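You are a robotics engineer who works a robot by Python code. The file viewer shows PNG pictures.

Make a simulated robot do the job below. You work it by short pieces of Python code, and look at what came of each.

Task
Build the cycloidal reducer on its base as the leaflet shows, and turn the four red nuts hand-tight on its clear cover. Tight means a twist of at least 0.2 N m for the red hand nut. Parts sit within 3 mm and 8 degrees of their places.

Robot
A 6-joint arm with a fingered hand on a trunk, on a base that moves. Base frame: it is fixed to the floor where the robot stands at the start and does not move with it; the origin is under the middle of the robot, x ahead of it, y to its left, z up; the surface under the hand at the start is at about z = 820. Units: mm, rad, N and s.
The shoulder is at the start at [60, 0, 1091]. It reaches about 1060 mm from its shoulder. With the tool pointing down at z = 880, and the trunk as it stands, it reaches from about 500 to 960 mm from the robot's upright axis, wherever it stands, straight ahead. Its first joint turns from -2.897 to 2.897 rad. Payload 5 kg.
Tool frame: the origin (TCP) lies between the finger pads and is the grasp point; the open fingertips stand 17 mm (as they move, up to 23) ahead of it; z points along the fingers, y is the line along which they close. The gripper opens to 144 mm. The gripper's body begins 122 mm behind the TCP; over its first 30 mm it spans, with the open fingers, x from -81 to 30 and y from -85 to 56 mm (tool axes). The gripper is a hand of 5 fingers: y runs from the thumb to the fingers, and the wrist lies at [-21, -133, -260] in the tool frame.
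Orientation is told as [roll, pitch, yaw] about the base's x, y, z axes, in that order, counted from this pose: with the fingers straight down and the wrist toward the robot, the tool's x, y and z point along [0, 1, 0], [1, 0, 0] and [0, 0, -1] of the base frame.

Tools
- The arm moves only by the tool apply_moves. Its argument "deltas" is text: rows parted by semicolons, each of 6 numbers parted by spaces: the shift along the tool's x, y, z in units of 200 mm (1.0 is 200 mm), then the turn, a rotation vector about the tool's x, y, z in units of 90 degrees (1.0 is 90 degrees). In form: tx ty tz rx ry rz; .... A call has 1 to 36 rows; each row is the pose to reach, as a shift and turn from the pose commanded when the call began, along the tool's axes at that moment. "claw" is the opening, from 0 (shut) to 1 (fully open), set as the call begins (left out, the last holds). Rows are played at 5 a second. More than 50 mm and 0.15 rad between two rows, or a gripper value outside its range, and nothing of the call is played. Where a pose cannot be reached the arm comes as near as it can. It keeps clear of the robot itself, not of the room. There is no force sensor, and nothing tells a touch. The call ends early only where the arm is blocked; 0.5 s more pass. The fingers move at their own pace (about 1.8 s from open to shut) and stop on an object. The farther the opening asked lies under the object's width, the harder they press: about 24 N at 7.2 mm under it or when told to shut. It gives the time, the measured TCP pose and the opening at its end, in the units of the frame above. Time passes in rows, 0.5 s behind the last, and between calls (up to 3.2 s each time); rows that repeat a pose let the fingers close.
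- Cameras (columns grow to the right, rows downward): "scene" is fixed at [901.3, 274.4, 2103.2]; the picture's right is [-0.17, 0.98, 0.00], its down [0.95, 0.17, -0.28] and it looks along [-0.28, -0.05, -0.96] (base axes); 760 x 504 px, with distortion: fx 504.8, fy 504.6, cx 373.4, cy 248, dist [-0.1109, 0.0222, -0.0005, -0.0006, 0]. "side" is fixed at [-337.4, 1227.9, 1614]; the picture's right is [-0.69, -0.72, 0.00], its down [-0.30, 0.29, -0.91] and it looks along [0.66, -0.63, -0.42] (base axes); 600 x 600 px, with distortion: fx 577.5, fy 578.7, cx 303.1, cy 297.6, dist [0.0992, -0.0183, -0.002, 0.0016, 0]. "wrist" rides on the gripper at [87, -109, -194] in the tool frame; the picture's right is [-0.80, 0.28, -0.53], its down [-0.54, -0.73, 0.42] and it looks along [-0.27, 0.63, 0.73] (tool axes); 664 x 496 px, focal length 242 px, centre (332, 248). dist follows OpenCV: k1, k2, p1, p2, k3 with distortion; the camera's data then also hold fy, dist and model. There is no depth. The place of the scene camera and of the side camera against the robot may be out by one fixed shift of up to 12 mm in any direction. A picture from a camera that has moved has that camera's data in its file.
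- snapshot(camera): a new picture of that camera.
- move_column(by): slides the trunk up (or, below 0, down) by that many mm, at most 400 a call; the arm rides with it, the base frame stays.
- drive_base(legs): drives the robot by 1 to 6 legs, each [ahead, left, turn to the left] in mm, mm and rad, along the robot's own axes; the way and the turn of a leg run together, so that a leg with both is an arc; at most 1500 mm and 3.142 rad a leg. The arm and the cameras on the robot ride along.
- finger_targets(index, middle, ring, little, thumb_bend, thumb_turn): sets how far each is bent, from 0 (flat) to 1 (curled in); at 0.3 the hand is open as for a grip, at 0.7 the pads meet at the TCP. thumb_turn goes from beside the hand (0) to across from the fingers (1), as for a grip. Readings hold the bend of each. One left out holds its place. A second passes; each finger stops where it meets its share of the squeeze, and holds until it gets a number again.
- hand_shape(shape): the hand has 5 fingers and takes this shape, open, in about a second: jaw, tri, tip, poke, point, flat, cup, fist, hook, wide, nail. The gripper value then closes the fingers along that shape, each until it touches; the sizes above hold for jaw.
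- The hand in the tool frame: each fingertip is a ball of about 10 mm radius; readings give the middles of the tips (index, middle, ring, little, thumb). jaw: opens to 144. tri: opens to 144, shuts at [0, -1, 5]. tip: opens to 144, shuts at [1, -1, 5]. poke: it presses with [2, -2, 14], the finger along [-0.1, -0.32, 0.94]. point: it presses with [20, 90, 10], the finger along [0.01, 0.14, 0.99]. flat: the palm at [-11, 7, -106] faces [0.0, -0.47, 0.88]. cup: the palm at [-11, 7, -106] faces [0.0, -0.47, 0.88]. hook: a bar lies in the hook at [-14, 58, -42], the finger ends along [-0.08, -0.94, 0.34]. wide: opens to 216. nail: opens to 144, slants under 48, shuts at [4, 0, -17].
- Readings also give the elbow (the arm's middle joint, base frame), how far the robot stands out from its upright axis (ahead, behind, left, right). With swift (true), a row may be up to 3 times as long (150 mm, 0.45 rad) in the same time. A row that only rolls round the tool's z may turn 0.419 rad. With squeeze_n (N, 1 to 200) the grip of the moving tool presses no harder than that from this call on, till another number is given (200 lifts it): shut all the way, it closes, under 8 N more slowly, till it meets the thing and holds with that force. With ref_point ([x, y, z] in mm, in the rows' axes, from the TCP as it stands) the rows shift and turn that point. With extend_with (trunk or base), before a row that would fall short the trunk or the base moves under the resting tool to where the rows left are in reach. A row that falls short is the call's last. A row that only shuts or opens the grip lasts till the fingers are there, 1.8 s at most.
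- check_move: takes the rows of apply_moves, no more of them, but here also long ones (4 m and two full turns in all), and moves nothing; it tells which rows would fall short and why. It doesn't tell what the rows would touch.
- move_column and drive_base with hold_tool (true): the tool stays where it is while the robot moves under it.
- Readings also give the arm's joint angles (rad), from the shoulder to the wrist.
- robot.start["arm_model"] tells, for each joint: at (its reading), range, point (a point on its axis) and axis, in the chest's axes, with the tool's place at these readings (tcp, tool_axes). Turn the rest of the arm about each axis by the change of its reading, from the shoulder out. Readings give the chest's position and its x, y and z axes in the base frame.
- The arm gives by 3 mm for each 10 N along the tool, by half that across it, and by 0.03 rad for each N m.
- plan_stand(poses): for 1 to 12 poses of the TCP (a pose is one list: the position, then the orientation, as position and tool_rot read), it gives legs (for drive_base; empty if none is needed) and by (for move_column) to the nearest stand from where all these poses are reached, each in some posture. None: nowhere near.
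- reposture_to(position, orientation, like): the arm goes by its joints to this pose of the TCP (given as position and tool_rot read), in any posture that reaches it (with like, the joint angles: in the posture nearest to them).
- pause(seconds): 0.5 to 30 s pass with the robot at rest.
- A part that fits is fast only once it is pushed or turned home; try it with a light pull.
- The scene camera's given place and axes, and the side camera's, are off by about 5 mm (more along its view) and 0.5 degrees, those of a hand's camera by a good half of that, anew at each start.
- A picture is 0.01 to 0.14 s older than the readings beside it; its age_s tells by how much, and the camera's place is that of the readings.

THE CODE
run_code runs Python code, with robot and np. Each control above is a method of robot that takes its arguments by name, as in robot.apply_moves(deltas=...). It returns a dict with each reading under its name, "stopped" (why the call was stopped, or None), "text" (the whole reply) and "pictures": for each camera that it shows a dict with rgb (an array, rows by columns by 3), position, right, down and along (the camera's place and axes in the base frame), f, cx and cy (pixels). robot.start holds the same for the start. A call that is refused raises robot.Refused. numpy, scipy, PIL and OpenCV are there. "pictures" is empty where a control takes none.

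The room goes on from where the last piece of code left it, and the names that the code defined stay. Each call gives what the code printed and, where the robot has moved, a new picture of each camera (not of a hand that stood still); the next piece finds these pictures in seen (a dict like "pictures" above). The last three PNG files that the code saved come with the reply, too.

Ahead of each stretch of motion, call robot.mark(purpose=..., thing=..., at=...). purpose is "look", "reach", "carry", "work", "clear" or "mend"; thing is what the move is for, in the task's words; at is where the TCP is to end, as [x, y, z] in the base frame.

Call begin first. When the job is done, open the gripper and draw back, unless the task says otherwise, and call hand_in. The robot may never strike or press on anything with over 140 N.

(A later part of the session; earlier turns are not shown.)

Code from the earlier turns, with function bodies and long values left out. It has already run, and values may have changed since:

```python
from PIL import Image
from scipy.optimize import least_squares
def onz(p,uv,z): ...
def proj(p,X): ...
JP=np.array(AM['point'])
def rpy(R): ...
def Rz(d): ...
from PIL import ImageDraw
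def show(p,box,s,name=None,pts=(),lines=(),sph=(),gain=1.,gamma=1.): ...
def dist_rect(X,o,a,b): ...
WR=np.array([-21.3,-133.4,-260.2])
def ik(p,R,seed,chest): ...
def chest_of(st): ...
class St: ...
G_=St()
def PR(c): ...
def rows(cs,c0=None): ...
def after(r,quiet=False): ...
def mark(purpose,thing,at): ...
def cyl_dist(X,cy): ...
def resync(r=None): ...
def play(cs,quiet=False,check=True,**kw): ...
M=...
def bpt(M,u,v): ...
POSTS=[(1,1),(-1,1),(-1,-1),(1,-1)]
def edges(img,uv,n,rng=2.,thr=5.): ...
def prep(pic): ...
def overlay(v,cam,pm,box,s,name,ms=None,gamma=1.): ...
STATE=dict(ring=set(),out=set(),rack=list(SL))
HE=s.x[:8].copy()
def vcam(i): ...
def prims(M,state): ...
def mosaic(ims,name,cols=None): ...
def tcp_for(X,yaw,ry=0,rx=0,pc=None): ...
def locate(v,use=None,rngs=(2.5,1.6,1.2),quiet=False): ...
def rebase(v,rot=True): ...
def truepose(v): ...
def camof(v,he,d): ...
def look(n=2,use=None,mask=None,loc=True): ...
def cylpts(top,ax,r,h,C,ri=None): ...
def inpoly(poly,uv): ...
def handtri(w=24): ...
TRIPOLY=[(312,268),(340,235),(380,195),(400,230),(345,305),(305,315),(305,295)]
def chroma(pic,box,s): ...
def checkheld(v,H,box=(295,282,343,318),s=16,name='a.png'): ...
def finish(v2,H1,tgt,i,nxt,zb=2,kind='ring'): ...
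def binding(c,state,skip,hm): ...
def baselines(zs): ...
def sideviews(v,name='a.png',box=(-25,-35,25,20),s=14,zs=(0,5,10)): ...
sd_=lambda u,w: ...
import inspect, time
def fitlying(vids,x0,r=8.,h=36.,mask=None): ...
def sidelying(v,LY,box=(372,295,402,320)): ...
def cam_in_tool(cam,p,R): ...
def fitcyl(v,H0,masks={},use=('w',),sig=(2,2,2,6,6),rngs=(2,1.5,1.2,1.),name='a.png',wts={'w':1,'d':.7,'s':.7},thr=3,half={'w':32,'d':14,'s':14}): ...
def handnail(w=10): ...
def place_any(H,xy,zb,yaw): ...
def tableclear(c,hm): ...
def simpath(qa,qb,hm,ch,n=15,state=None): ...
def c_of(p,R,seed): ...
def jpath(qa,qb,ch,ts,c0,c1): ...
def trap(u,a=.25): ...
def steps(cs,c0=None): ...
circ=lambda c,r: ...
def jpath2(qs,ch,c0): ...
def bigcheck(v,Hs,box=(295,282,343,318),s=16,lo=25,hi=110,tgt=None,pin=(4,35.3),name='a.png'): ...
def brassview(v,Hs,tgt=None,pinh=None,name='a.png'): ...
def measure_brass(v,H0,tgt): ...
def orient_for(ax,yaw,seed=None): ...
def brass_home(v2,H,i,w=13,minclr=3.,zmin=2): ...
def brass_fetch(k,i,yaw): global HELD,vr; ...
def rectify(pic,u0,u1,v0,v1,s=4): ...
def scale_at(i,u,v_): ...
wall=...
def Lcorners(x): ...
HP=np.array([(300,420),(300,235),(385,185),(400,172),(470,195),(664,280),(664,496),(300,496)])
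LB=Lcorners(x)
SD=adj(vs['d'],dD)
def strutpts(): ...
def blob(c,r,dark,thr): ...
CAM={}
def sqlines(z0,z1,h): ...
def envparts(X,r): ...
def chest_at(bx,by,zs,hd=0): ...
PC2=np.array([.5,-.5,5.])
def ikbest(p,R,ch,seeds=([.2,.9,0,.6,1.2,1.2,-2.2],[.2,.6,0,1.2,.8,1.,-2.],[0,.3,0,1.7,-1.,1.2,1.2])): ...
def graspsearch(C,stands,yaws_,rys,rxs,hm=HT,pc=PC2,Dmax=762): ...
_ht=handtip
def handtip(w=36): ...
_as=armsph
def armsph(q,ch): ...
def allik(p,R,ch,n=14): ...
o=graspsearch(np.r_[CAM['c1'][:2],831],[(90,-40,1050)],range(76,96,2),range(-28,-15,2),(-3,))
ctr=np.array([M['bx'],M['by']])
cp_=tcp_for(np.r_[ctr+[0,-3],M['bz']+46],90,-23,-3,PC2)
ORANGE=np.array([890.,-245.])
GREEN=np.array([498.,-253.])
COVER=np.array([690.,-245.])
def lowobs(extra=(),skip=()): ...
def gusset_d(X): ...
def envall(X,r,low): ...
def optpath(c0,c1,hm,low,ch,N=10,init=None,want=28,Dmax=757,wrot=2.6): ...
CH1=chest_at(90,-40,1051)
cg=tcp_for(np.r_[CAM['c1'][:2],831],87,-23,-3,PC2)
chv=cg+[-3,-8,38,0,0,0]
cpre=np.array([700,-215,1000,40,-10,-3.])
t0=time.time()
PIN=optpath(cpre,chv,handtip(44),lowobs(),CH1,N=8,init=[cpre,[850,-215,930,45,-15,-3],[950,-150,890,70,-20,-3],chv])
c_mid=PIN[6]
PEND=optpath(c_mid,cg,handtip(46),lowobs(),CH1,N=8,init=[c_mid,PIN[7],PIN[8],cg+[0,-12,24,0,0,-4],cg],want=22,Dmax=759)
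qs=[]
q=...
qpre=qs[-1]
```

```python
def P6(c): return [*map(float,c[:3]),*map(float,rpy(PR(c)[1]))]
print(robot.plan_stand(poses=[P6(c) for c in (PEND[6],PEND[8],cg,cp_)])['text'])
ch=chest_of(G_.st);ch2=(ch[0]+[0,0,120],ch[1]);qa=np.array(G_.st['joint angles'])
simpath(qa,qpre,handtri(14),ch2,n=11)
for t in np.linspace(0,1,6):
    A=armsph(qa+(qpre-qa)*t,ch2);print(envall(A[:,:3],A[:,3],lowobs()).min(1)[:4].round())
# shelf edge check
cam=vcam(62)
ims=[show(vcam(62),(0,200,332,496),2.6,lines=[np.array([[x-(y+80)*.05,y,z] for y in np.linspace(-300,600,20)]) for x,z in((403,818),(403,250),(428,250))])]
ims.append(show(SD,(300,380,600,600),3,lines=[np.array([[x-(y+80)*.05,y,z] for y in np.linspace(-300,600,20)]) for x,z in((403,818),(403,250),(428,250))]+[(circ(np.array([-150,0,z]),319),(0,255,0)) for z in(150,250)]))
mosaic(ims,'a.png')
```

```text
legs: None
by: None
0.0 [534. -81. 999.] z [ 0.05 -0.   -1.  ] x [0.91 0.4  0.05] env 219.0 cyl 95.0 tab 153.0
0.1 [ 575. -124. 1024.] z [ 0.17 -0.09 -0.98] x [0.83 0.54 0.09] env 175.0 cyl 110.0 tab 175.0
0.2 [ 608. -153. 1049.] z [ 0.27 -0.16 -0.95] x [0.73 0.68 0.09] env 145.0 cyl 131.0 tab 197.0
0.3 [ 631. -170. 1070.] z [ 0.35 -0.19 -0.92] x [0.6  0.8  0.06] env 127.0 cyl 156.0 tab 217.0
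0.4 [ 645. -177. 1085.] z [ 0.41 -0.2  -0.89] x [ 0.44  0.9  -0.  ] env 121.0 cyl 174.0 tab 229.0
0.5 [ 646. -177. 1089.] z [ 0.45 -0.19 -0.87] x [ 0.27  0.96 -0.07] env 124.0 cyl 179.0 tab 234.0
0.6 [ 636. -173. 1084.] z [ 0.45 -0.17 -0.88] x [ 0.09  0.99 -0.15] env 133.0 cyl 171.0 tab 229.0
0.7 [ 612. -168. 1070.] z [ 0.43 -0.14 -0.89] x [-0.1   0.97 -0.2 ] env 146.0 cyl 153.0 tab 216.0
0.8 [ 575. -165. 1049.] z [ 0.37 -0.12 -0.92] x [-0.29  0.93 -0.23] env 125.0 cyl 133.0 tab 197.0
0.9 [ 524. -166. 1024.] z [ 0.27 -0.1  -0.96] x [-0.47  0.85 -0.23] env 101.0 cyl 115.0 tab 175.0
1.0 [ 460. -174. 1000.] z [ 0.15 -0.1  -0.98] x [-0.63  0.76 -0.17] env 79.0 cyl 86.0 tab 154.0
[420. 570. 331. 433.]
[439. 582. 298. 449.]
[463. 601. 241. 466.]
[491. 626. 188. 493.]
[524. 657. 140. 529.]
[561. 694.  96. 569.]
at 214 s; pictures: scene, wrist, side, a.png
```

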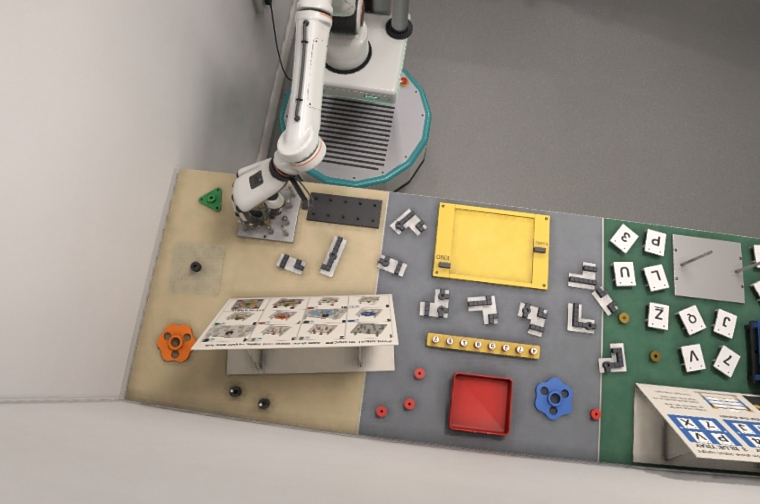

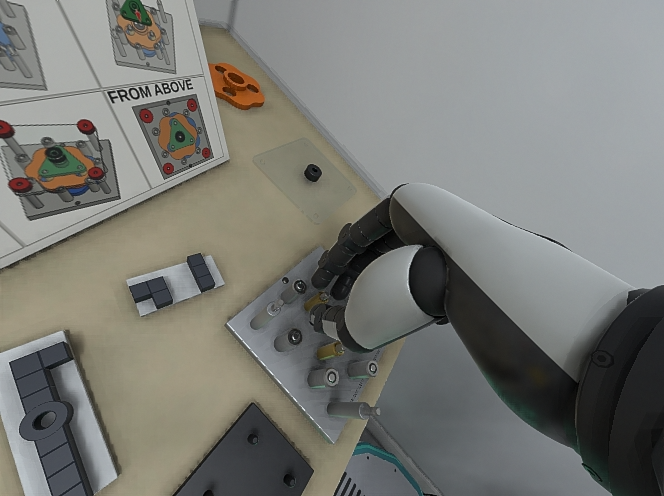

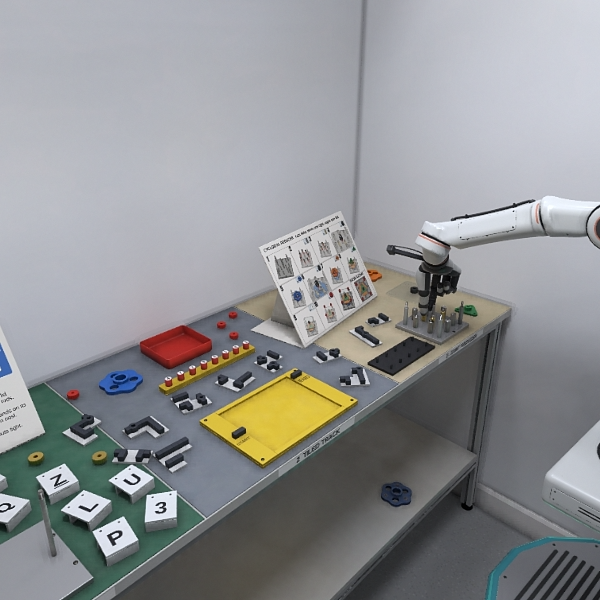

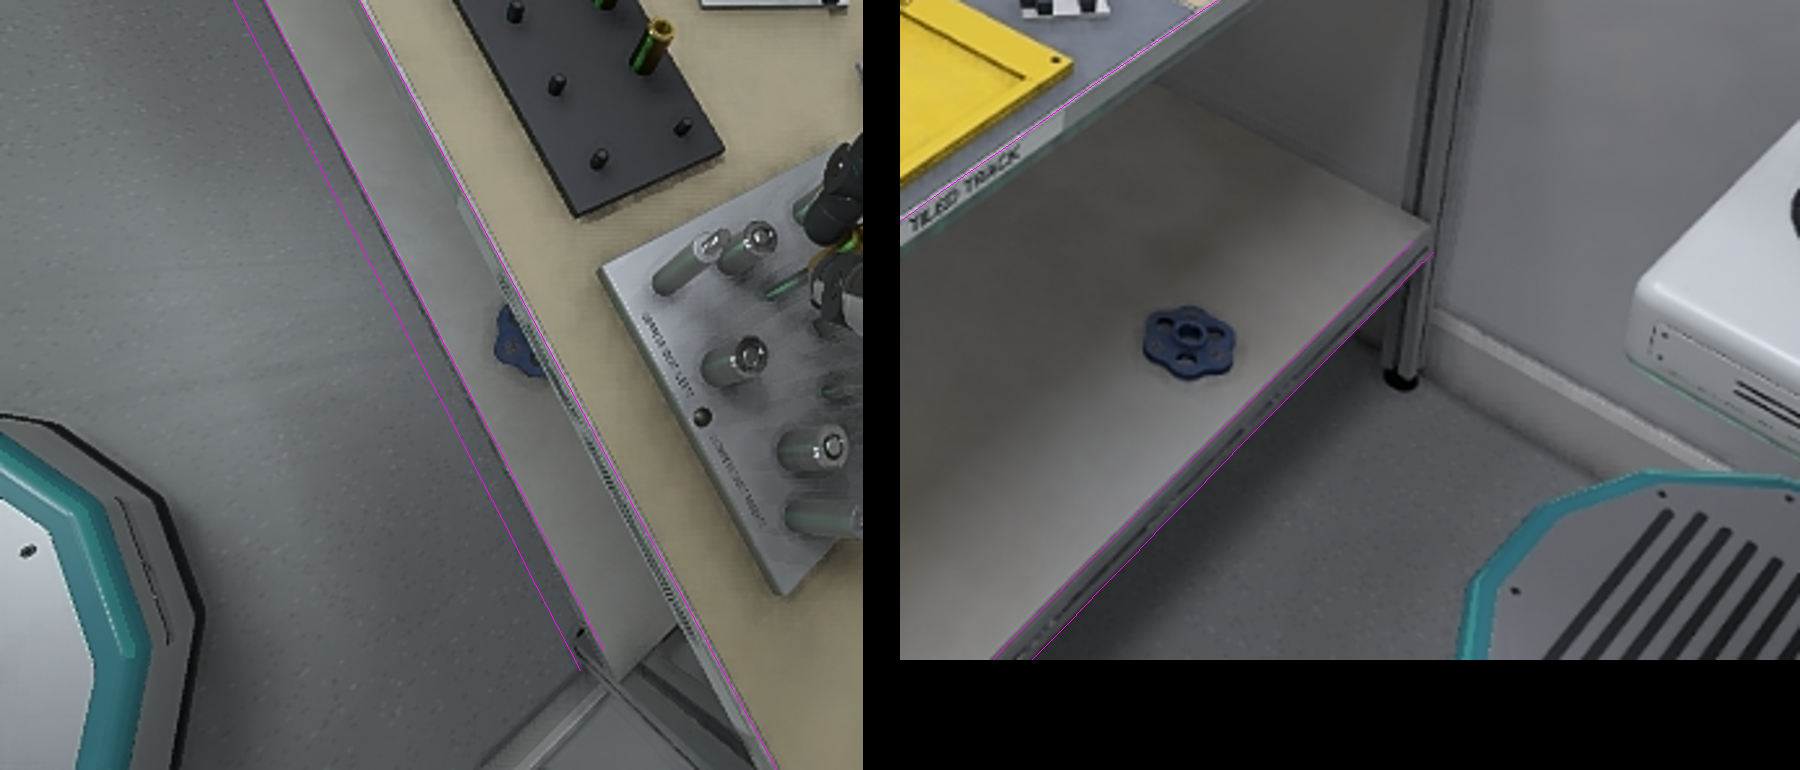

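```python
for nm,cc in(('mid',[PEND[6]]),('grasp',[cg]),('place',[cp_]),('mid+grasp',[PEND[6],cg]),('grasp+place',[cg,cp_]),('grasp-40',[cg-[40,0,0,0,0,0]]),('grasp-100',[cg-[100,0,0,0,0,0]])):
    r=robot.plan_stand(poses=[P6(c) for c in cc]);print(nm,r['text'].replace('\n',' '))
# emulate the grasp from here: same pose relative to the chest, via check_move along the joint path
def relcheck(qlist):
    ch=chest_of(G_.st);cs=jpath2(qlist,ch,G_.c);return robot.check_move(deltas=rows(cs))['text']
qa=np.array(G_.st['joint angles'])
ql=[qa+(qpre-qa)*t for t in np.linspace(0,1,19)[1:]]+qs[::-1][1:]
print(len(ql),relcheck(ql))
```

```text
mid legs: None by: None
grasp legs: None by: None
place legs: [] by: 0.0
mid+grasp legs: None by: None
grasp+place legs: None by: None
grasp-40 legs: None by: None
grasp-100 legs: [[225.0, 0.0, 0.0]] by: 100.0
33 every row is in reach
fingertips at the last pose, as now bent (base frame): [[728.0, -6.0, 705.0], [751.0, -7.0, 715.0], [736.0, -37.0, 802.0], [748.0, -40.0, 818.0], [737.0, -41.0, 710.0]]
at 214 s; pictures: scene, wrist, side
```

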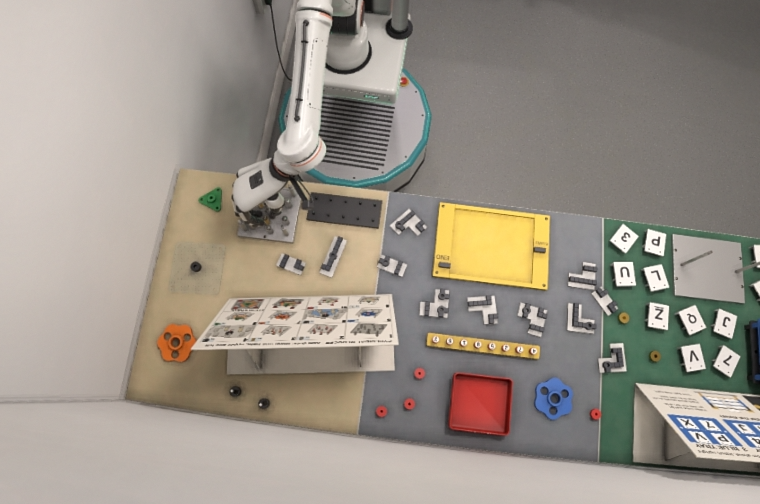

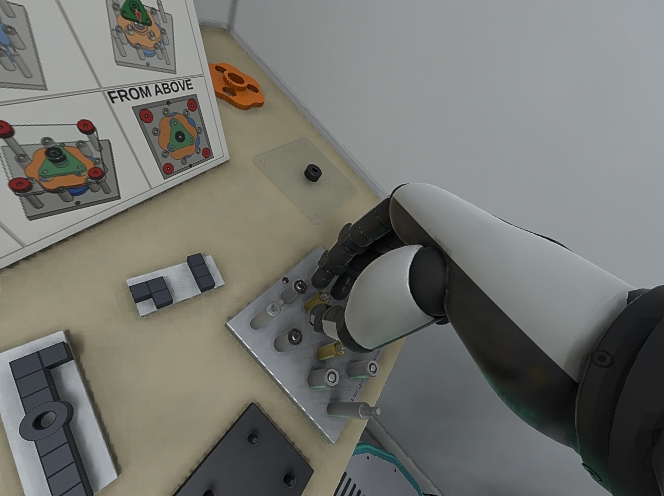

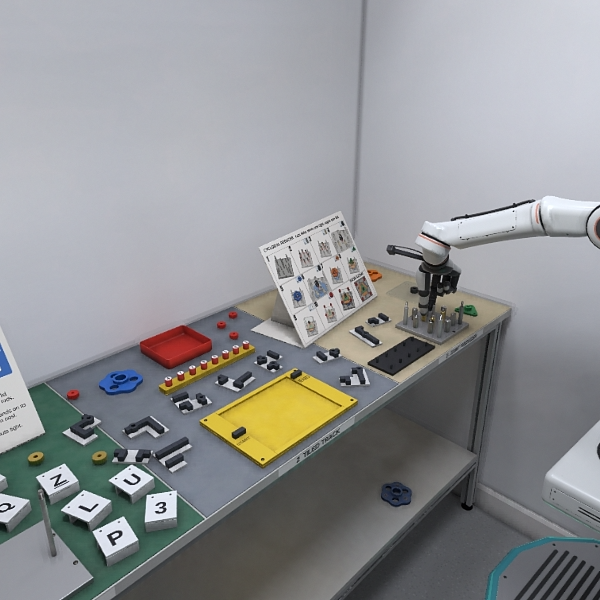

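```python
mark('reach','lower cam',cg)
r=robot.move_column(by=120);after(r);resync(r);print(G_.c)
ch=chest_of(G_.st);qa=np.array(G_.st['joint angles'])
n=16;ts=trap(np.linspace(0,1,n+1)[1:],.25);ql=[qa+(qpre-qa)*t for t in ts];cs=jpath2(ql,ch,G_.c);print(steps(cs).max(0),np.round([q[5] for q in ql],2))
if steps(cs)[:,0].max()>48 or steps(cs)[:,1].max()>.145:
    n=19;ts=trap(np.linspace(0,1,n+1)[1:],.25);ql=[qa+(qpre-qa)*t for t in ts];cs=jpath2(ql,ch,G_.c);print(steps(cs).max(0))
play(cs)
```

```text
t 216.1 v 78 cmd [534.65 -81.11 878.46 -66.     2.79  -1.15] err [  0.45   0.71 118.34] [-0.19  0.15 -0.18] w 13.8 stop None q [-0.058, 0.307, 0.0, 1.662, -1.061, 1.18, 1.262] chest [-147.5, 0.1, 1051.0]
[535.1  -80.4  996.8  -66.18   2.58  -1.26]
[43.12  0.17] [ 1.16  1.09  0.97  0.81  0.63  0.44  0.26  0.07 -0.11 -0.3  -0.48 -0.67 -0.83 -0.95 -1.01 -1.04]
[37.3   0.14]
t 220.8 v 78 cmd [ 461.3  -174.01  999.34   40.08   -9.97   -2.93] err [-0.5  -2.49  1.66] [-0.19 -0.22  0.07] w 13.8 stop None q [0.539, 0.183, 0.0, 1.827, -2.054, -1.038, 1.676] chest [-150.2, -0.3, 1051.1]
at 221 s; pictures: scene, wrist, side
```

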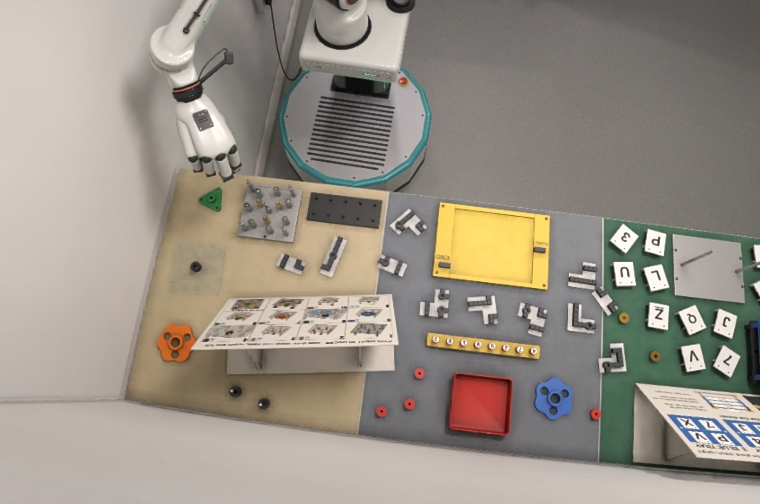

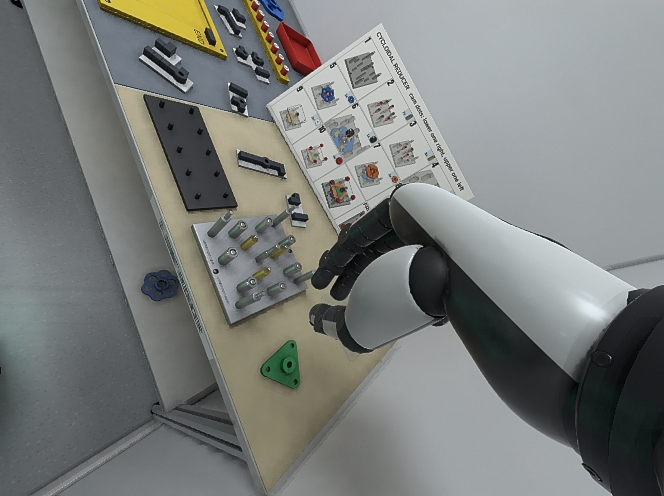

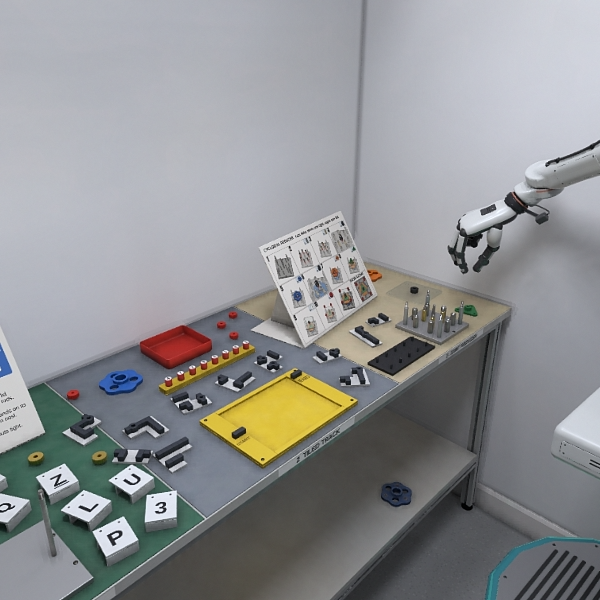

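```python
vA=look(20,mask=[TRIPOLY]);print(truepose(vA)[0]-G_.c[:3]);print(G_.st['robot x, y, heading'])
r=robot.hand_shape(shape='tip');after(r)
bx,by,hd=G_.st['robot x, y, heading'];d_=Rz(-np.degrees(hd))@np.array([95-bx,-38-by,0])
r=robot.drive_base(legs=[[float(d_[0]),float(d_[1]),0.]]);print(r['text'][:300]);after(r);resync(r);print(G_.c,r['robot x, y, heading'])
```

```text
locate n 498 med 0.14 dp [ 0.31  0.55 -0.19] [-0.01  0.03  0.04]
[-0.34 -1.99  0.8 ]
[-150.1, 0.8, 0.002]
t 221.7 v 79 cmd [ 461.3  -174.01  999.34   40.08   -9.97   -2.93] err [-0.5  -2.49  1.76] [-0.19 -0.22  0.07] w 138.9 stop None q [0.539, 0.182, 0.0, 1.827, -2.054, -1.038, 1.676] chest [-150.2, -0.3, 1051.1]
time_s: 223.8
position: [708.1, -215.7, 999.4]
tool_rot: [-0.177, -0.052, 0.701]
width: 138.5
shape: tip
bend: [0.3, 0.93, 0.95, 0.96, 0.33, 0.97]
fingertips: [[1.4, 81.3, 4.3], [-12.0, -4.7, -66.8], [-35.3, -10.3, -79.7], [-50.7, -11.4, -88.4], [-0.2, -82.6, 3.1]]
joint angles: [0.539, 0.183, 0.0, 
t 223.8 v 79 cmd [ 461.3  -174.01  999.34   40.08   -9.97   -2.93] err [246.8  -41.69   0.06] [-0.1  -0.14  0.07] w 138.5 stop None q [0.539, 0.183, 0.0, 1.826, -2.056, -1.04, 1.677] chest [98.5, -39.1, 1050.9]
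[ 708.1  -215.7   999.4    40.16  -10.14   -2.98] [98.2, -43.9, 0.003]
at 224 s; pictures: scene, wrist, side
```

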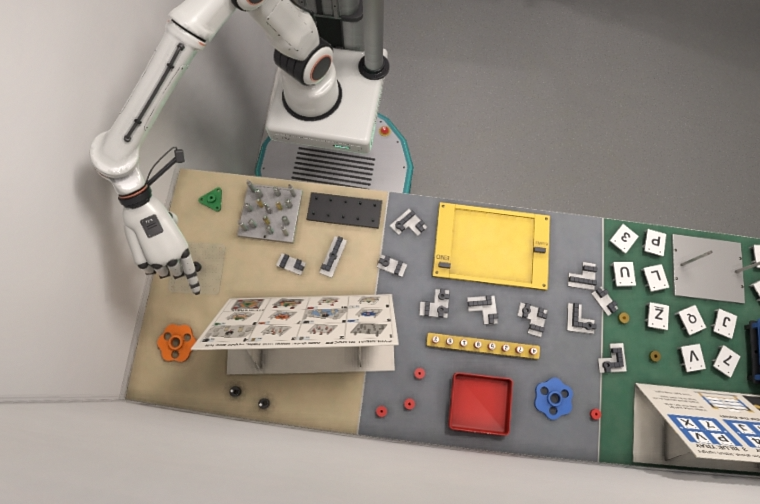

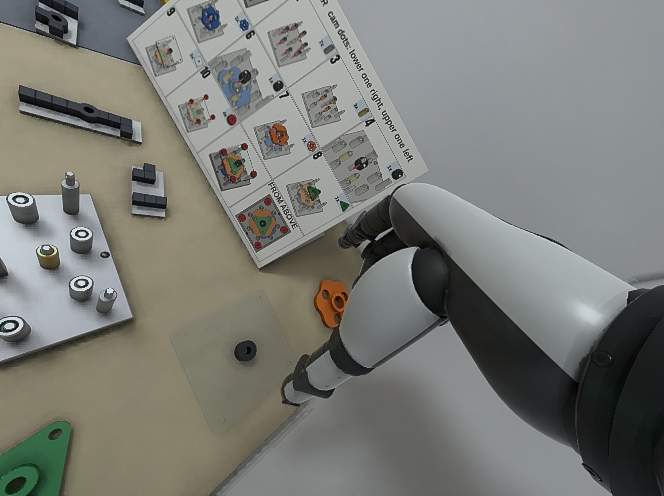

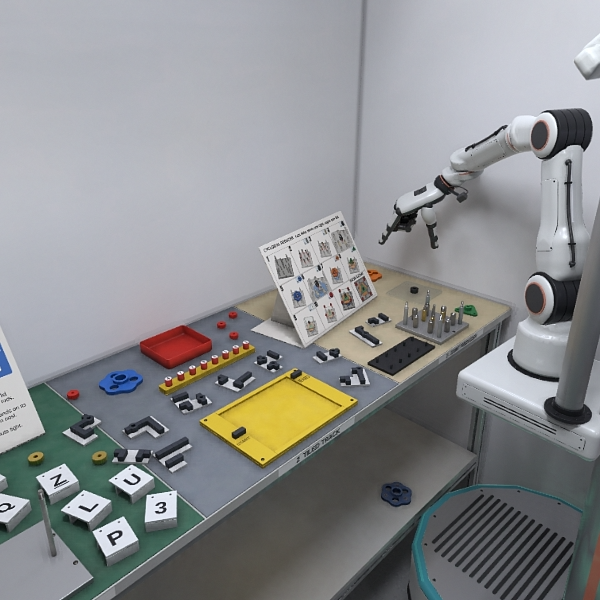

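```python
STATE['extra']={'Lr':('line',LB['BR'],LB['TR']),'Lt':('line',LB['TL'],LB['TR']),'Lb':('line',LB['BL'],LB['BR']),'Ll':('line',LB['BL'],LB['TL'])}
v=look(8,loc=False);v['mask']=[HP]
overlay(v,camof(v,HE,v['dp']),prims(M,STATE),name='a.png') if False else None
cam=camof(v,HE,np.zeros(6))
L=[np.linspace(e[1],e[2],5) for k,e in prims(M,STATE).items() if e[0]=='line']+[circ(np.array([e[1],e[2],e[5]]),e[3]) for k,e in prims(M,STATE).items() if e[0]=='cyl']
show(cam,(0,0,440,400),3,'a.png',lines=L)
```

```text
at 224 s; pictures: a.png
```

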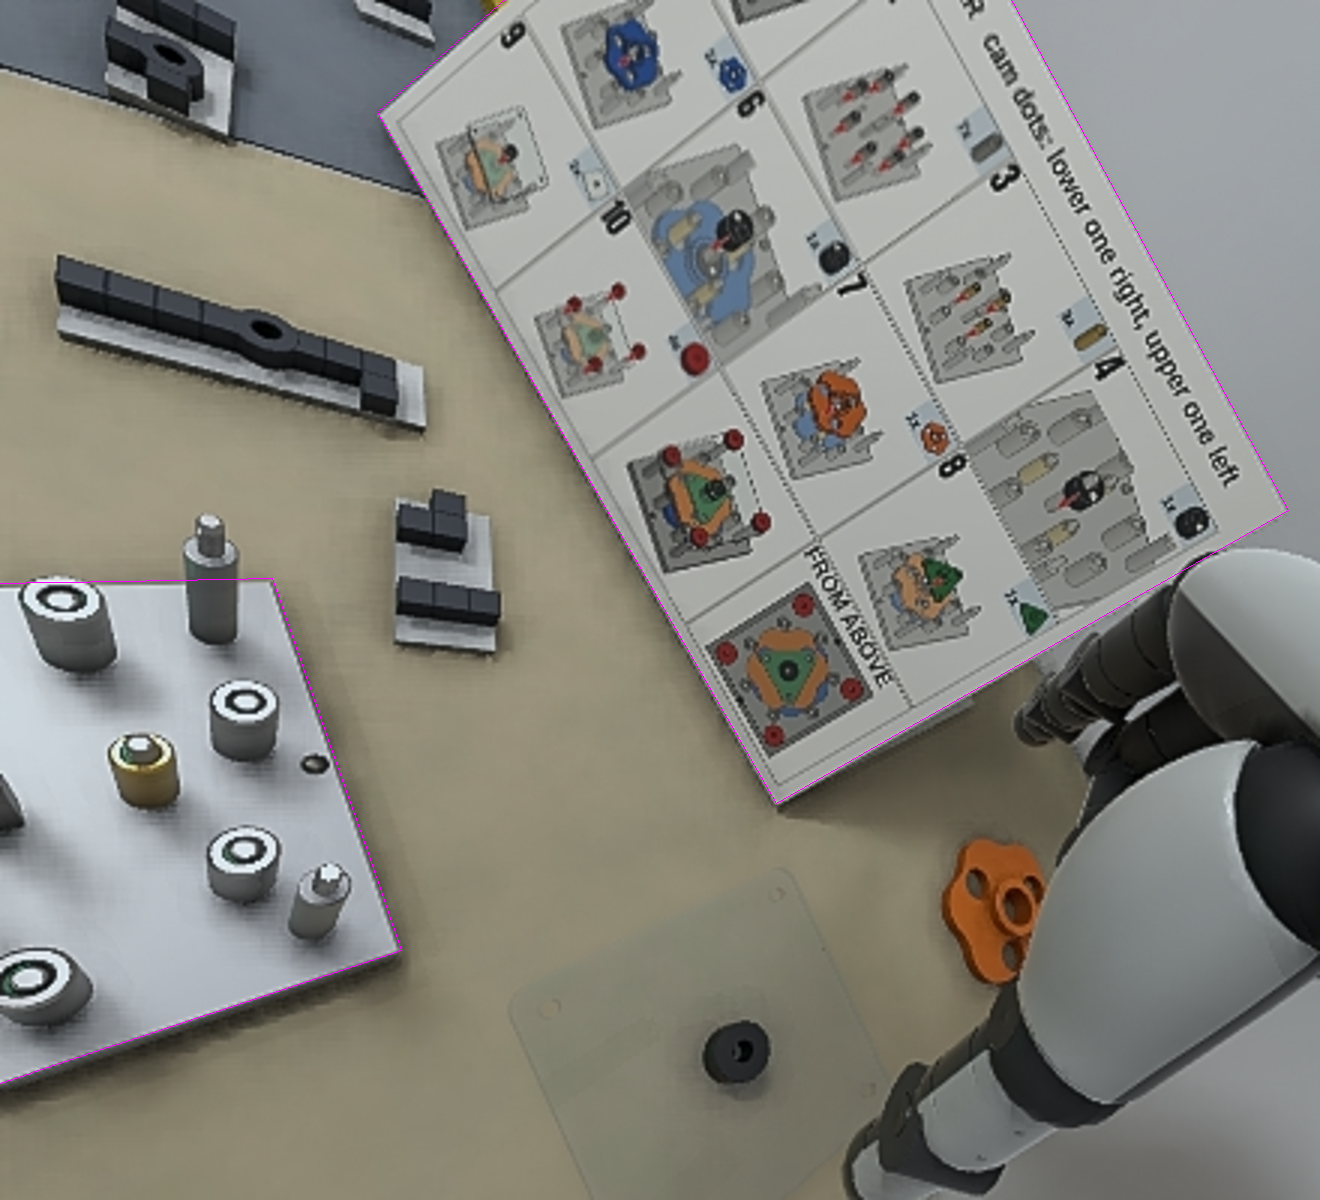

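```python
locate(v);rebase(v,rot=False);vB=v
def dense(P,n=4):
    from scipy.interpolate import CubicSpline
    P=np.array(P);S=np.array([1,1,1,2.6,2.6,2.6]);s=np.r_[0,np.cumsum(np.linalg.norm(np.diff(P,axis=0)*S,axis=1))]
    return CubicSpline(s,P,bc_type='natural'),s[-1]
def timed(P,vmax=36,acc=9,vend=3,v0=0):
    f,L=dense(P);D=f(np.linspace(0,L,400));seg=np.maximum(np.linalg.norm(np.diff(D[:,:3],axis=0),axis=1),np.linalg.norm(np.diff(D[:,3:],axis=0),axis=1)*vmax/7.)
    v=np.full(400,float(vmax));v[0]=max(v0,1.);v[-1]=vend*.5
    for i in range(1,400): v[i]=min(v[i],np.sqrt(v[i-1]**2+2*acc*seg[i-1]))
    for i in range(398,-1,-1): v[i]=min(v[i],np.sqrt(v[i+1]**2+2*acc*.7*seg[i]))
    t=np.r_[0,np.cumsum(seg/(.5*(v[1:]+v[:-1])))];n=max(1,int(np.ceil(t[-1])));tt=np.linspace(0,t[-1],n+1)[1:]
    return list(np.array([np.interp(tt,t,D[:,j]) for j in range(6)]).T)
def report(cs,hm,low,k=1):
    print([int(envall(PR(c)[0]+hm[:,:3]@PR(c)[1].T,hm[:,3],low).min()) for c in cs[::k]],'steps',steps(cs).max(0))
cs=timed(np.vstack([G_.c,PIN[1:6],PEND[:4]]),vmax=32,acc=8);report(cs,handtip(46),lowobs());report(cs[:7],handtip(110),lowobs())
mark('reach','lower cam',cg)
play(cs,claw=46/144,squeeze_n=8)
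v=look(10,loc=False);print(truepose(v)[0]-G_.c[:3]);cam=vcam(v['i'])
def envlines():
    ey=(LB['TL']-LB['TR']);ey/=np.linalg.norm(ey);ex=np.array([ey[1],-ey[0],0]);A=LB['BR']+ey*84;B=A+(LB['TR']-LB['BR'])*.78;C=A+ex*184;C[2]=820
    return [np.linspace(LB['BR'],LB['TR'],12),np.linspace(B,C,8),np.linspace(A,C,8)]+[wall[0][:14]]+[circ(np.r_[CAM[k][:2],836],13) for k in CAM]
show(cam,(0,0,664,496),2,'a.png',lines=envlines())
```

```text
locate n 279 med 0.23 dp [0.57 0.66 0.58] [ 0.01 -0.02  0.13]
true-cmd [ 0.66  0.78  0.67  0.18  0.02 -0.  ]
[25, 27, 30, 31, 31, 29, 27, 27, 28, 28, 27, 24, 21, 22, 21, 22] steps [30.16  0.11]
[25, 27, 30, 31, 28, 28, 27] steps [30.16  0.03]
t 227.6 v 80 cmd [ 961.95 -123.59  876.61   73.96  -18.32   -6.99] err [-0.45  0.29 -1.41] [0.08 0.08 0.14] w 47.9 stop None q [0.312, 1.065, 0.0, 0.784, -1.888, -1.363, 1.518] chest [100.0, -39.6, 1051.5]
[ 0.3  -0.42 -0.35]
at 228 s; pictures: scene, wrist, side, a.png
```

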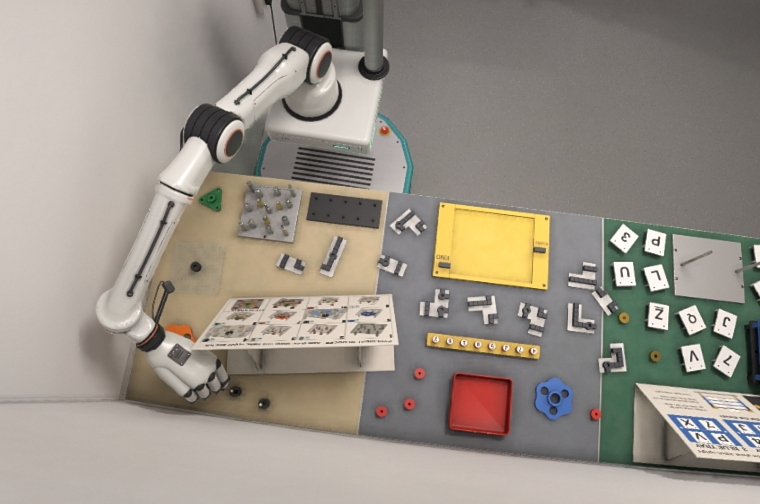

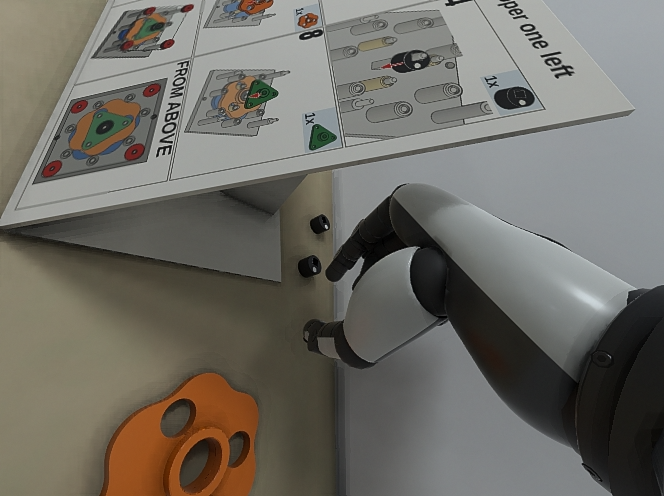

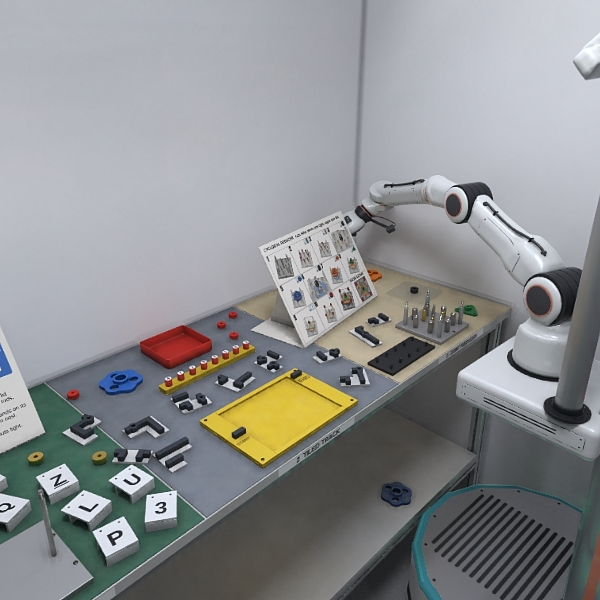

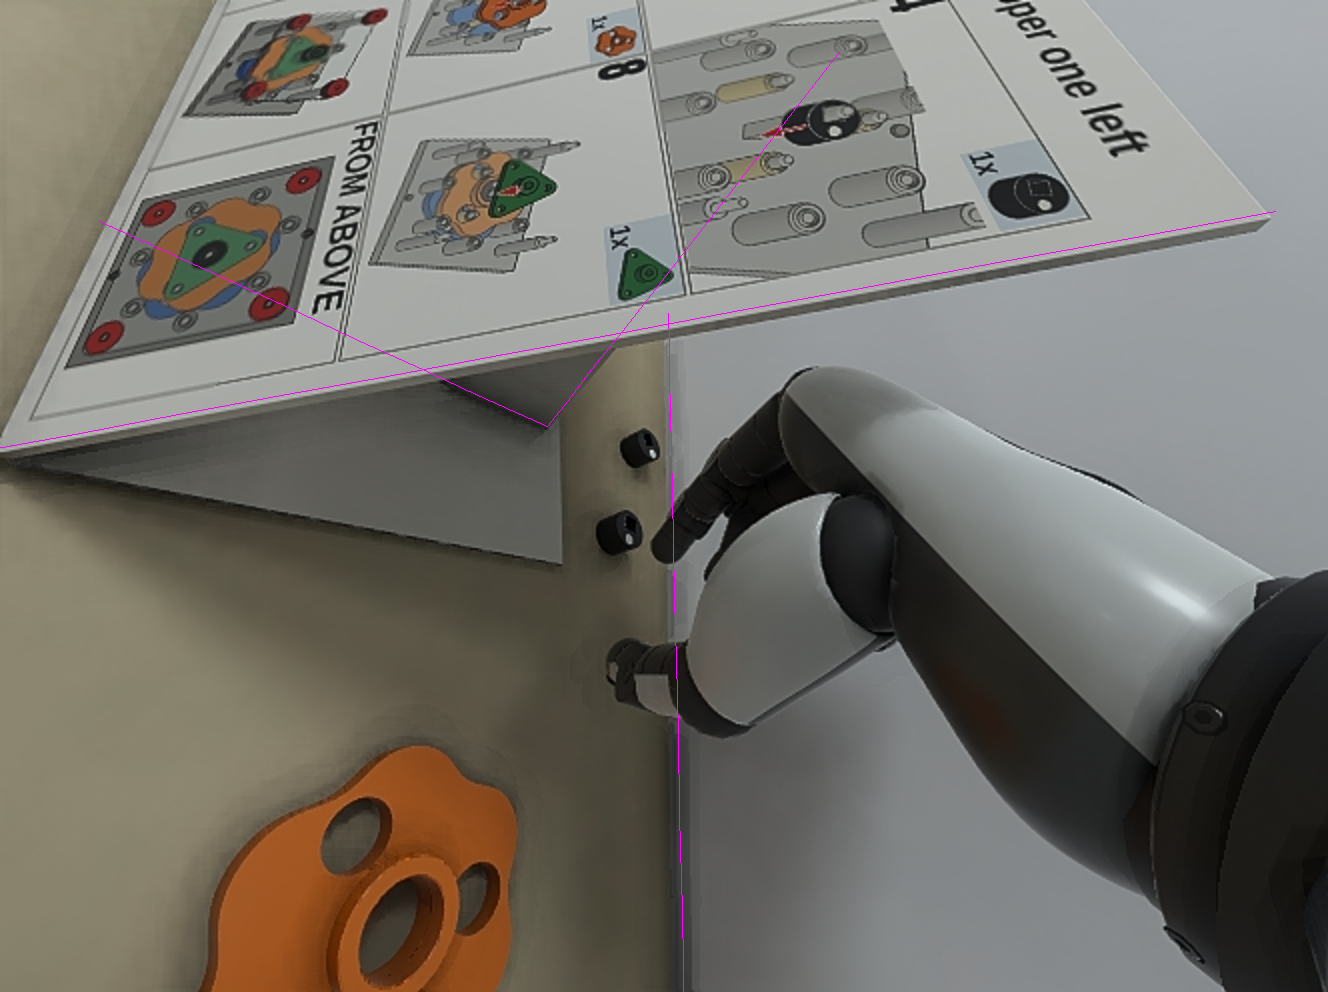

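```python
def circ(c,r,n=25):
    t=np.linspace(0,2*np.pi,n);return np.array(c)+r*np.c_[np.cos(t),np.sin(t),0*t]
vC=v
def dotpx(pic,uv0,r=2.6):
    img=pic['rgb'].astype(float).mean(2);uv=np.array(uv0,float)
    for _ in range(3):
        x0,y0=uv.round().astype(int);sub=img[y0-6:y0+7,x0-6:x0+7];y,x=np.mgrid[y0-6:y0+7,x0-6:x0+7];m=np.hypot(x-uv[0],y-uv[1])<r+1
        hi=sub[m].max();w=np.clip(sub-.45*hi,0,.35*hi)*m;uv=np.array([(w*x).sum(),(w*y).sum()])/w.sum()
    return uv
def fitcam(views,C0,r0=13.,h0=18.,free=False,masks=None,name=None,z0=818):
    x=np.r_[C0[:2],r0,h0]
    def P_(x,cam): return cylpts(np.array([x[0],x[1],z0+x[3]]),np.array([0,0,-1.]),x[2],x[3],cam['position'],None)
    for rng in(3,2,1.4,1.):
        O=[]
        for V in views:
            cam=vcam(V['i']);X,T,tag=P_(x,cam);uv=proj(cam,X);t=proj(cam,X+.2*T)-uv;t/=np.linalg.norm(t,axis=1,keepdims=True);n=np.c_[-t[:,1],t[:,0]]
            e,g,good=edges(prep(V['w']),uv,n,rng,8)
            for m in (masks or {}).get(V['i'],[]): good&=~inpoly(np.array(m),uv)
            O.append((cam,good,e[good],n[good]))
        sg=3 if free else .05
        s=least_squares(lambda x:np.r_[np.concatenate([((proj(c,P_(x,c)[0][ok])-e)*n).sum(1)/.25 for c,ok,e,n in O]),(x[2]-r0)/sg,(x[3]-h0)/sg],x,loss='soft_l1');x=s.x
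    print('cam',x,np.median(np.abs(s.fun)).round(2));ims=[]
    for V in views:
        cam=vcam(V['i']);uv=proj(cam,P_(x,cam)[0]);c0=uv.mean(0).round().astype(int);box=(c0[0]-22,c0[1]-22,c0[0]+22,c0[1]+22);im=show(cam,box,14,gamma=.45);d=ImageDraw.Draw(im)
        for u in (uv+.5-box[:2])*14: d.ellipse([u[0]-1.5,u[1]-1.5,u[0]+1.5,u[1]+1.5],fill=(255,0,0))
        ims.append(im)
    return x,ims
ims=[];cam=vcam(vC['i'])
for k,duv in(('c1',(314.5,269.5)),('c2',(326.3,226.8))):
    x,im=fitcam([vC],CAM[k],free=True);ims+=im
    D=onz(cam,dotpx(vC['w'],duv),818+x[3]);print(k,'dot',D[:2]-x[:2],np.degrees(np.arctan2(*(D[:2]-x[:2])[::-1])),'scene',CAM[k])
mosaic(ims,'a.png')
```

```text
cam [979.65 -67.06  12.21  18.22] 0.25
c1 dot [-0.66 -7.19] -95.24600474306719 scene [978.74 -64.52 829.  ]
cam [994.12   9.    12.17  18.21] 0.28
c2 dot [ 3.88 -6.43] -58.90326837228657 scene [993.4   11.87 829.  ]
at 228 s; pictures: a.png
```

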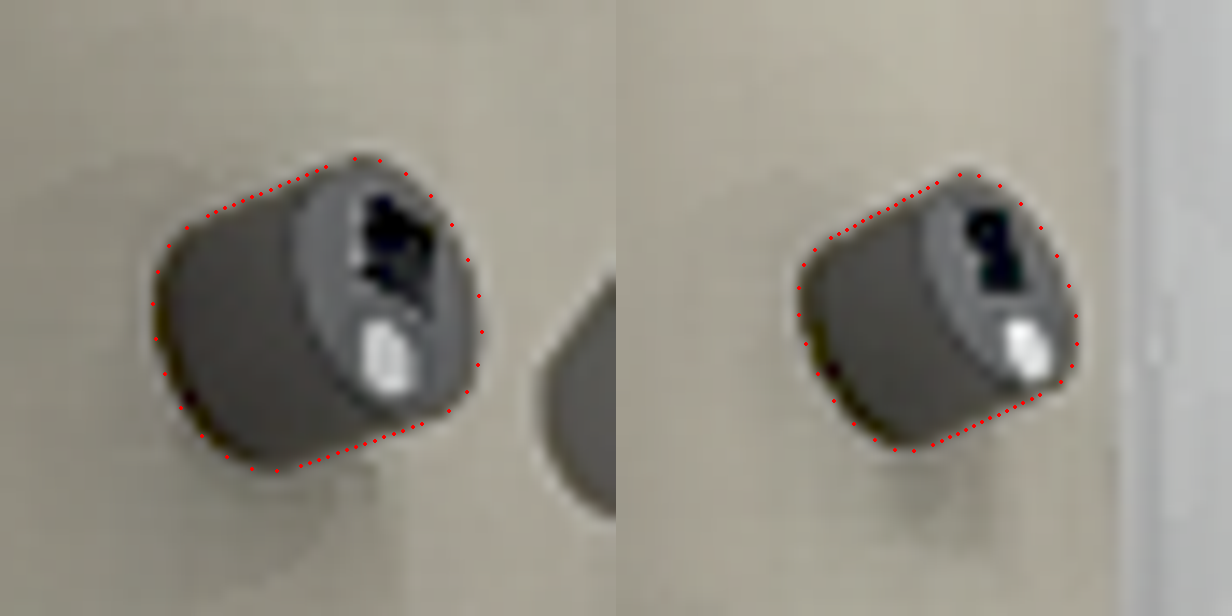

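```python
CAM['c1']=np.array([979.5,-66.7,829]);CAM['c2']=np.array([994.,9.3,829])
rebase(vC,rot=False)
cg=tcp_for(np.r_[CAM['c1'][:2],832],87,-23,-2.5,PC2);off=np.r_[cg[:3]-PEND[-1][:3],0,0,0]
P=np.vstack([G_.c,PEND[4]+off*.5,PEND[5]+off,PEND[6]+off,PEND[7]+off,PEND[8]+off,cg+[0,0,4,0,0,0]])
cs=timed(P,vmax=16,acc=5,vend=3);report(cs,handtip(46),lowobs())
mark('reach','lower cam',cg);play(cs)
v=look(10,loc=False);print(truepose(v)[0]-G_.c[:3],G_.st['fingertips'])
x,im=fitcam([v],CAM['c1'],r0=12.2);cam=vcam(v['i']);p,R=truepose(v);print('cam in tool',(np.r_[x[:2],832]-p)@R)
x2,im2=fitcam([v,vC],CAM['c2'],r0=12.2,free=True)
mosaic(im+[show(cam,(280,240,380,360),5,gamma=.6)]+im2[:1],'a.png')
```

```text
true-cmd [ 0.3  -0.42 -0.35  0.14  0.17 -0.03]
[22, 22, 23, 22, 21, 14, 8, 5, 4] steps [14.74  0.05]
t 229.8 v 81 cmd [978.02 -66.33 840.82  87.   -23.    -2.5 ] err [-1.22  0.03 -0.72] [ 0.2   0.13 -0.19] w 47.9 stop None q [0.227, 1.169, 0.0, 0.663, -1.92, -1.403, 1.396] chest [100.1, -39.4, 1051.5]
[-0.13 -0.17  0.38] [[0.4, 33.7, 4.8], [-12.0, -4.7, -66.8], [-35.3, -10.3, -79.7], [-52.1, -10.9, -88.2], [-0.4, -33.8, 3.4]]
cam [980.11 -66.87  12.14  18.02] 0.48
cam in tool [ 1.5  -0.68  9.32]
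cam [994.25   9.07  12.14  18.23] 0.32
at 230 s; pictures: scene, wrist, side, a.png
```

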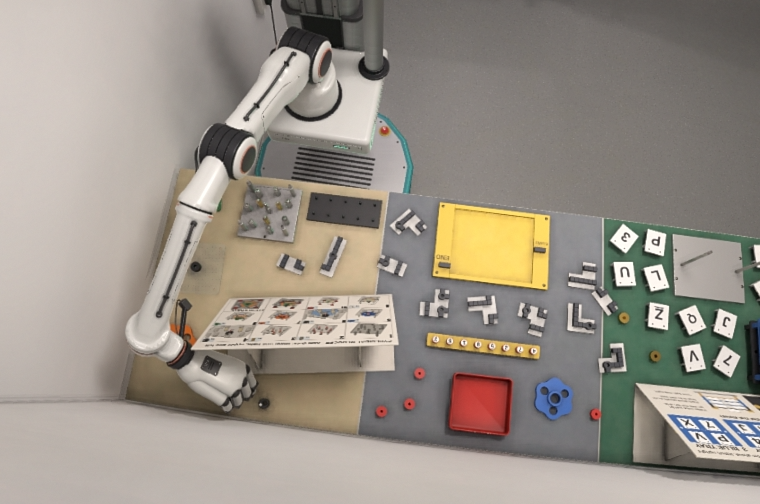

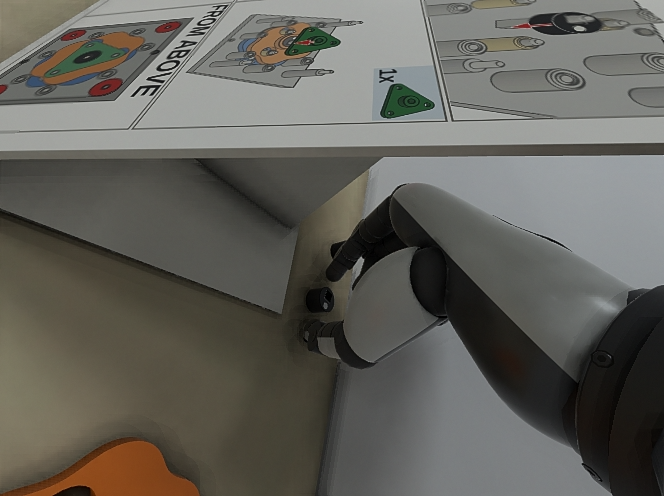

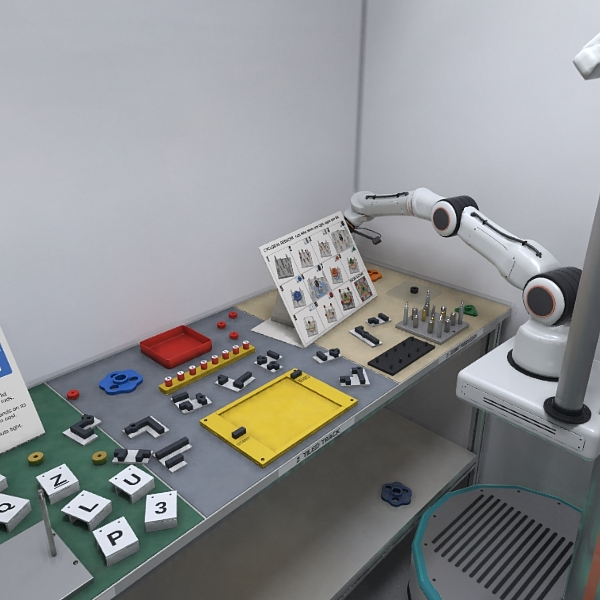

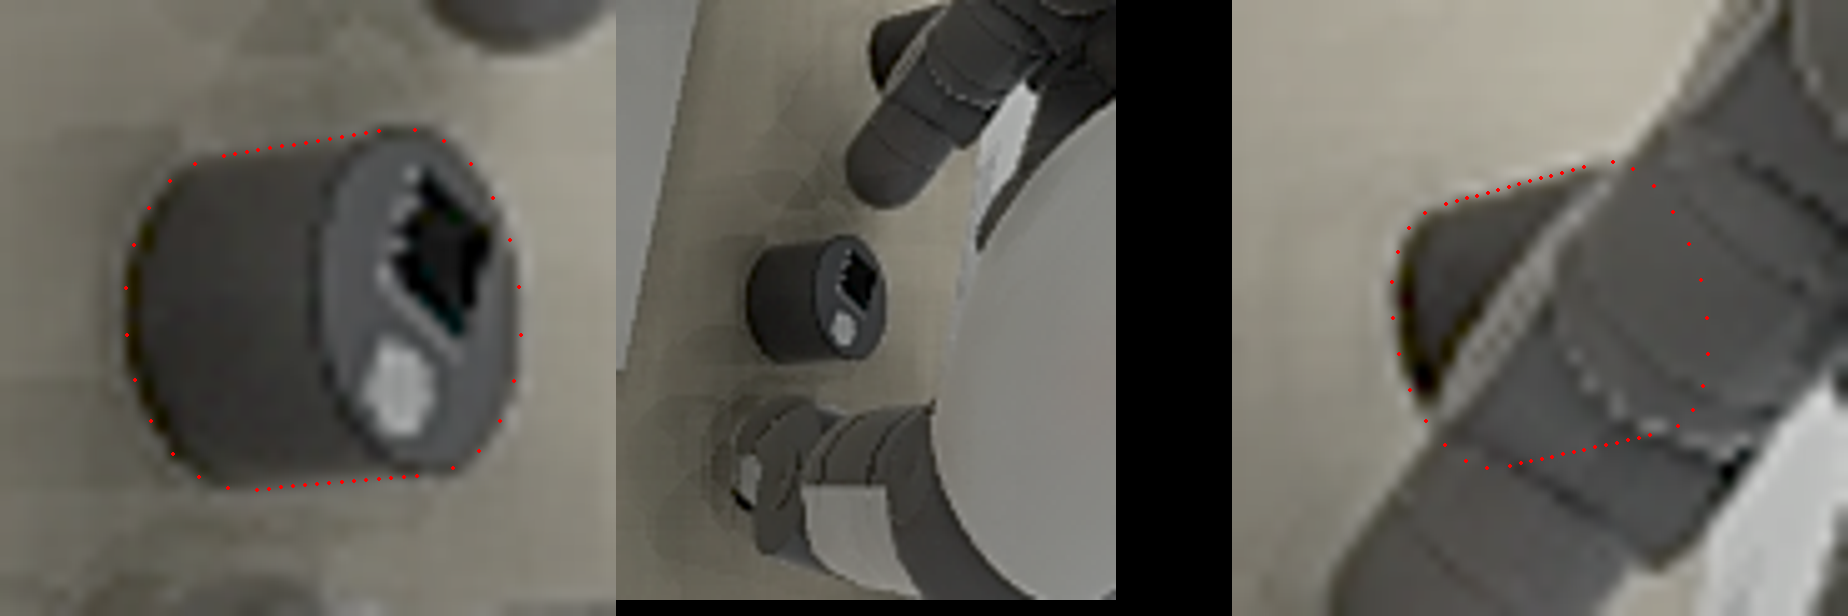

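```python
import cv2
def topview(cam,C,half=15,s=20,R=np.eye(3),gamma=.5):
    g=np.arange(-half,half,1/s)+.5/s;yy,xx=np.meshgrid(-g,-g)  # picture: up=+x, left=+y
    X=np.array(C)+np.stack([xx,yy,0*xx],-1).reshape(-1,3)@R.T;uv=proj(cam,X).reshape(len(g),len(g),2).astype(np.float32)
    a=cv2.remap(cam['rgb'].astype(np.float32),uv[...,0],uv[...,1],cv2.INTER_CUBIC);return Image.fromarray((255*(np.clip(a,0,255)/255)**gamma).astype(np.uint8))
def drawcam(im,az,ecc=3.5,hs=4.5,half=15,s=20,dr=7.4):
    d=ImageDraw.Draw(im);T=lambda P:[((half-y)*s,(half-x)*s) for x,y in P];u=np.array([np.cos(np.radians(az)),np.sin(np.radians(az))]);w=np.array([-u[1],u[0]])
    d.line(T([-ecc*u+hs*(a*u+b*w) for a,b in((1,1),(1,-1),(-1,-1),(-1,1),(1,1))]),fill=(255,0,0));d.line(T(circ([0,0,0],12.15)[:,:2]),fill=(255,0,0));d.line(T(circ([*(dr*u),0],2.8)[:,:2]),fill=(255,0,0));return im
vD=v;x1=x.copy();cam=vcam(vD['i']);D=onz(cam,dotpx(vD['w'],proj(cam,[x1[0],x1[1]-7.3,836])),836);print(D[:2]-x1[:2],np.degrees(np.arctan2(*(D[:2]-x1[:2])[::-1])))
ims=[topview(cam,[*x1[:2],836]),drawcam(topview(cam,[*x1[:2],836]),-94),drawcam(topview(vcam(vC['i']),[979.65,-67.06,836.2]),-94)]
mosaic(ims,'a.png')
```

```text
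[-0.21 -7.37] -91.65646925950246
at 230 s; pictures: a.png
```

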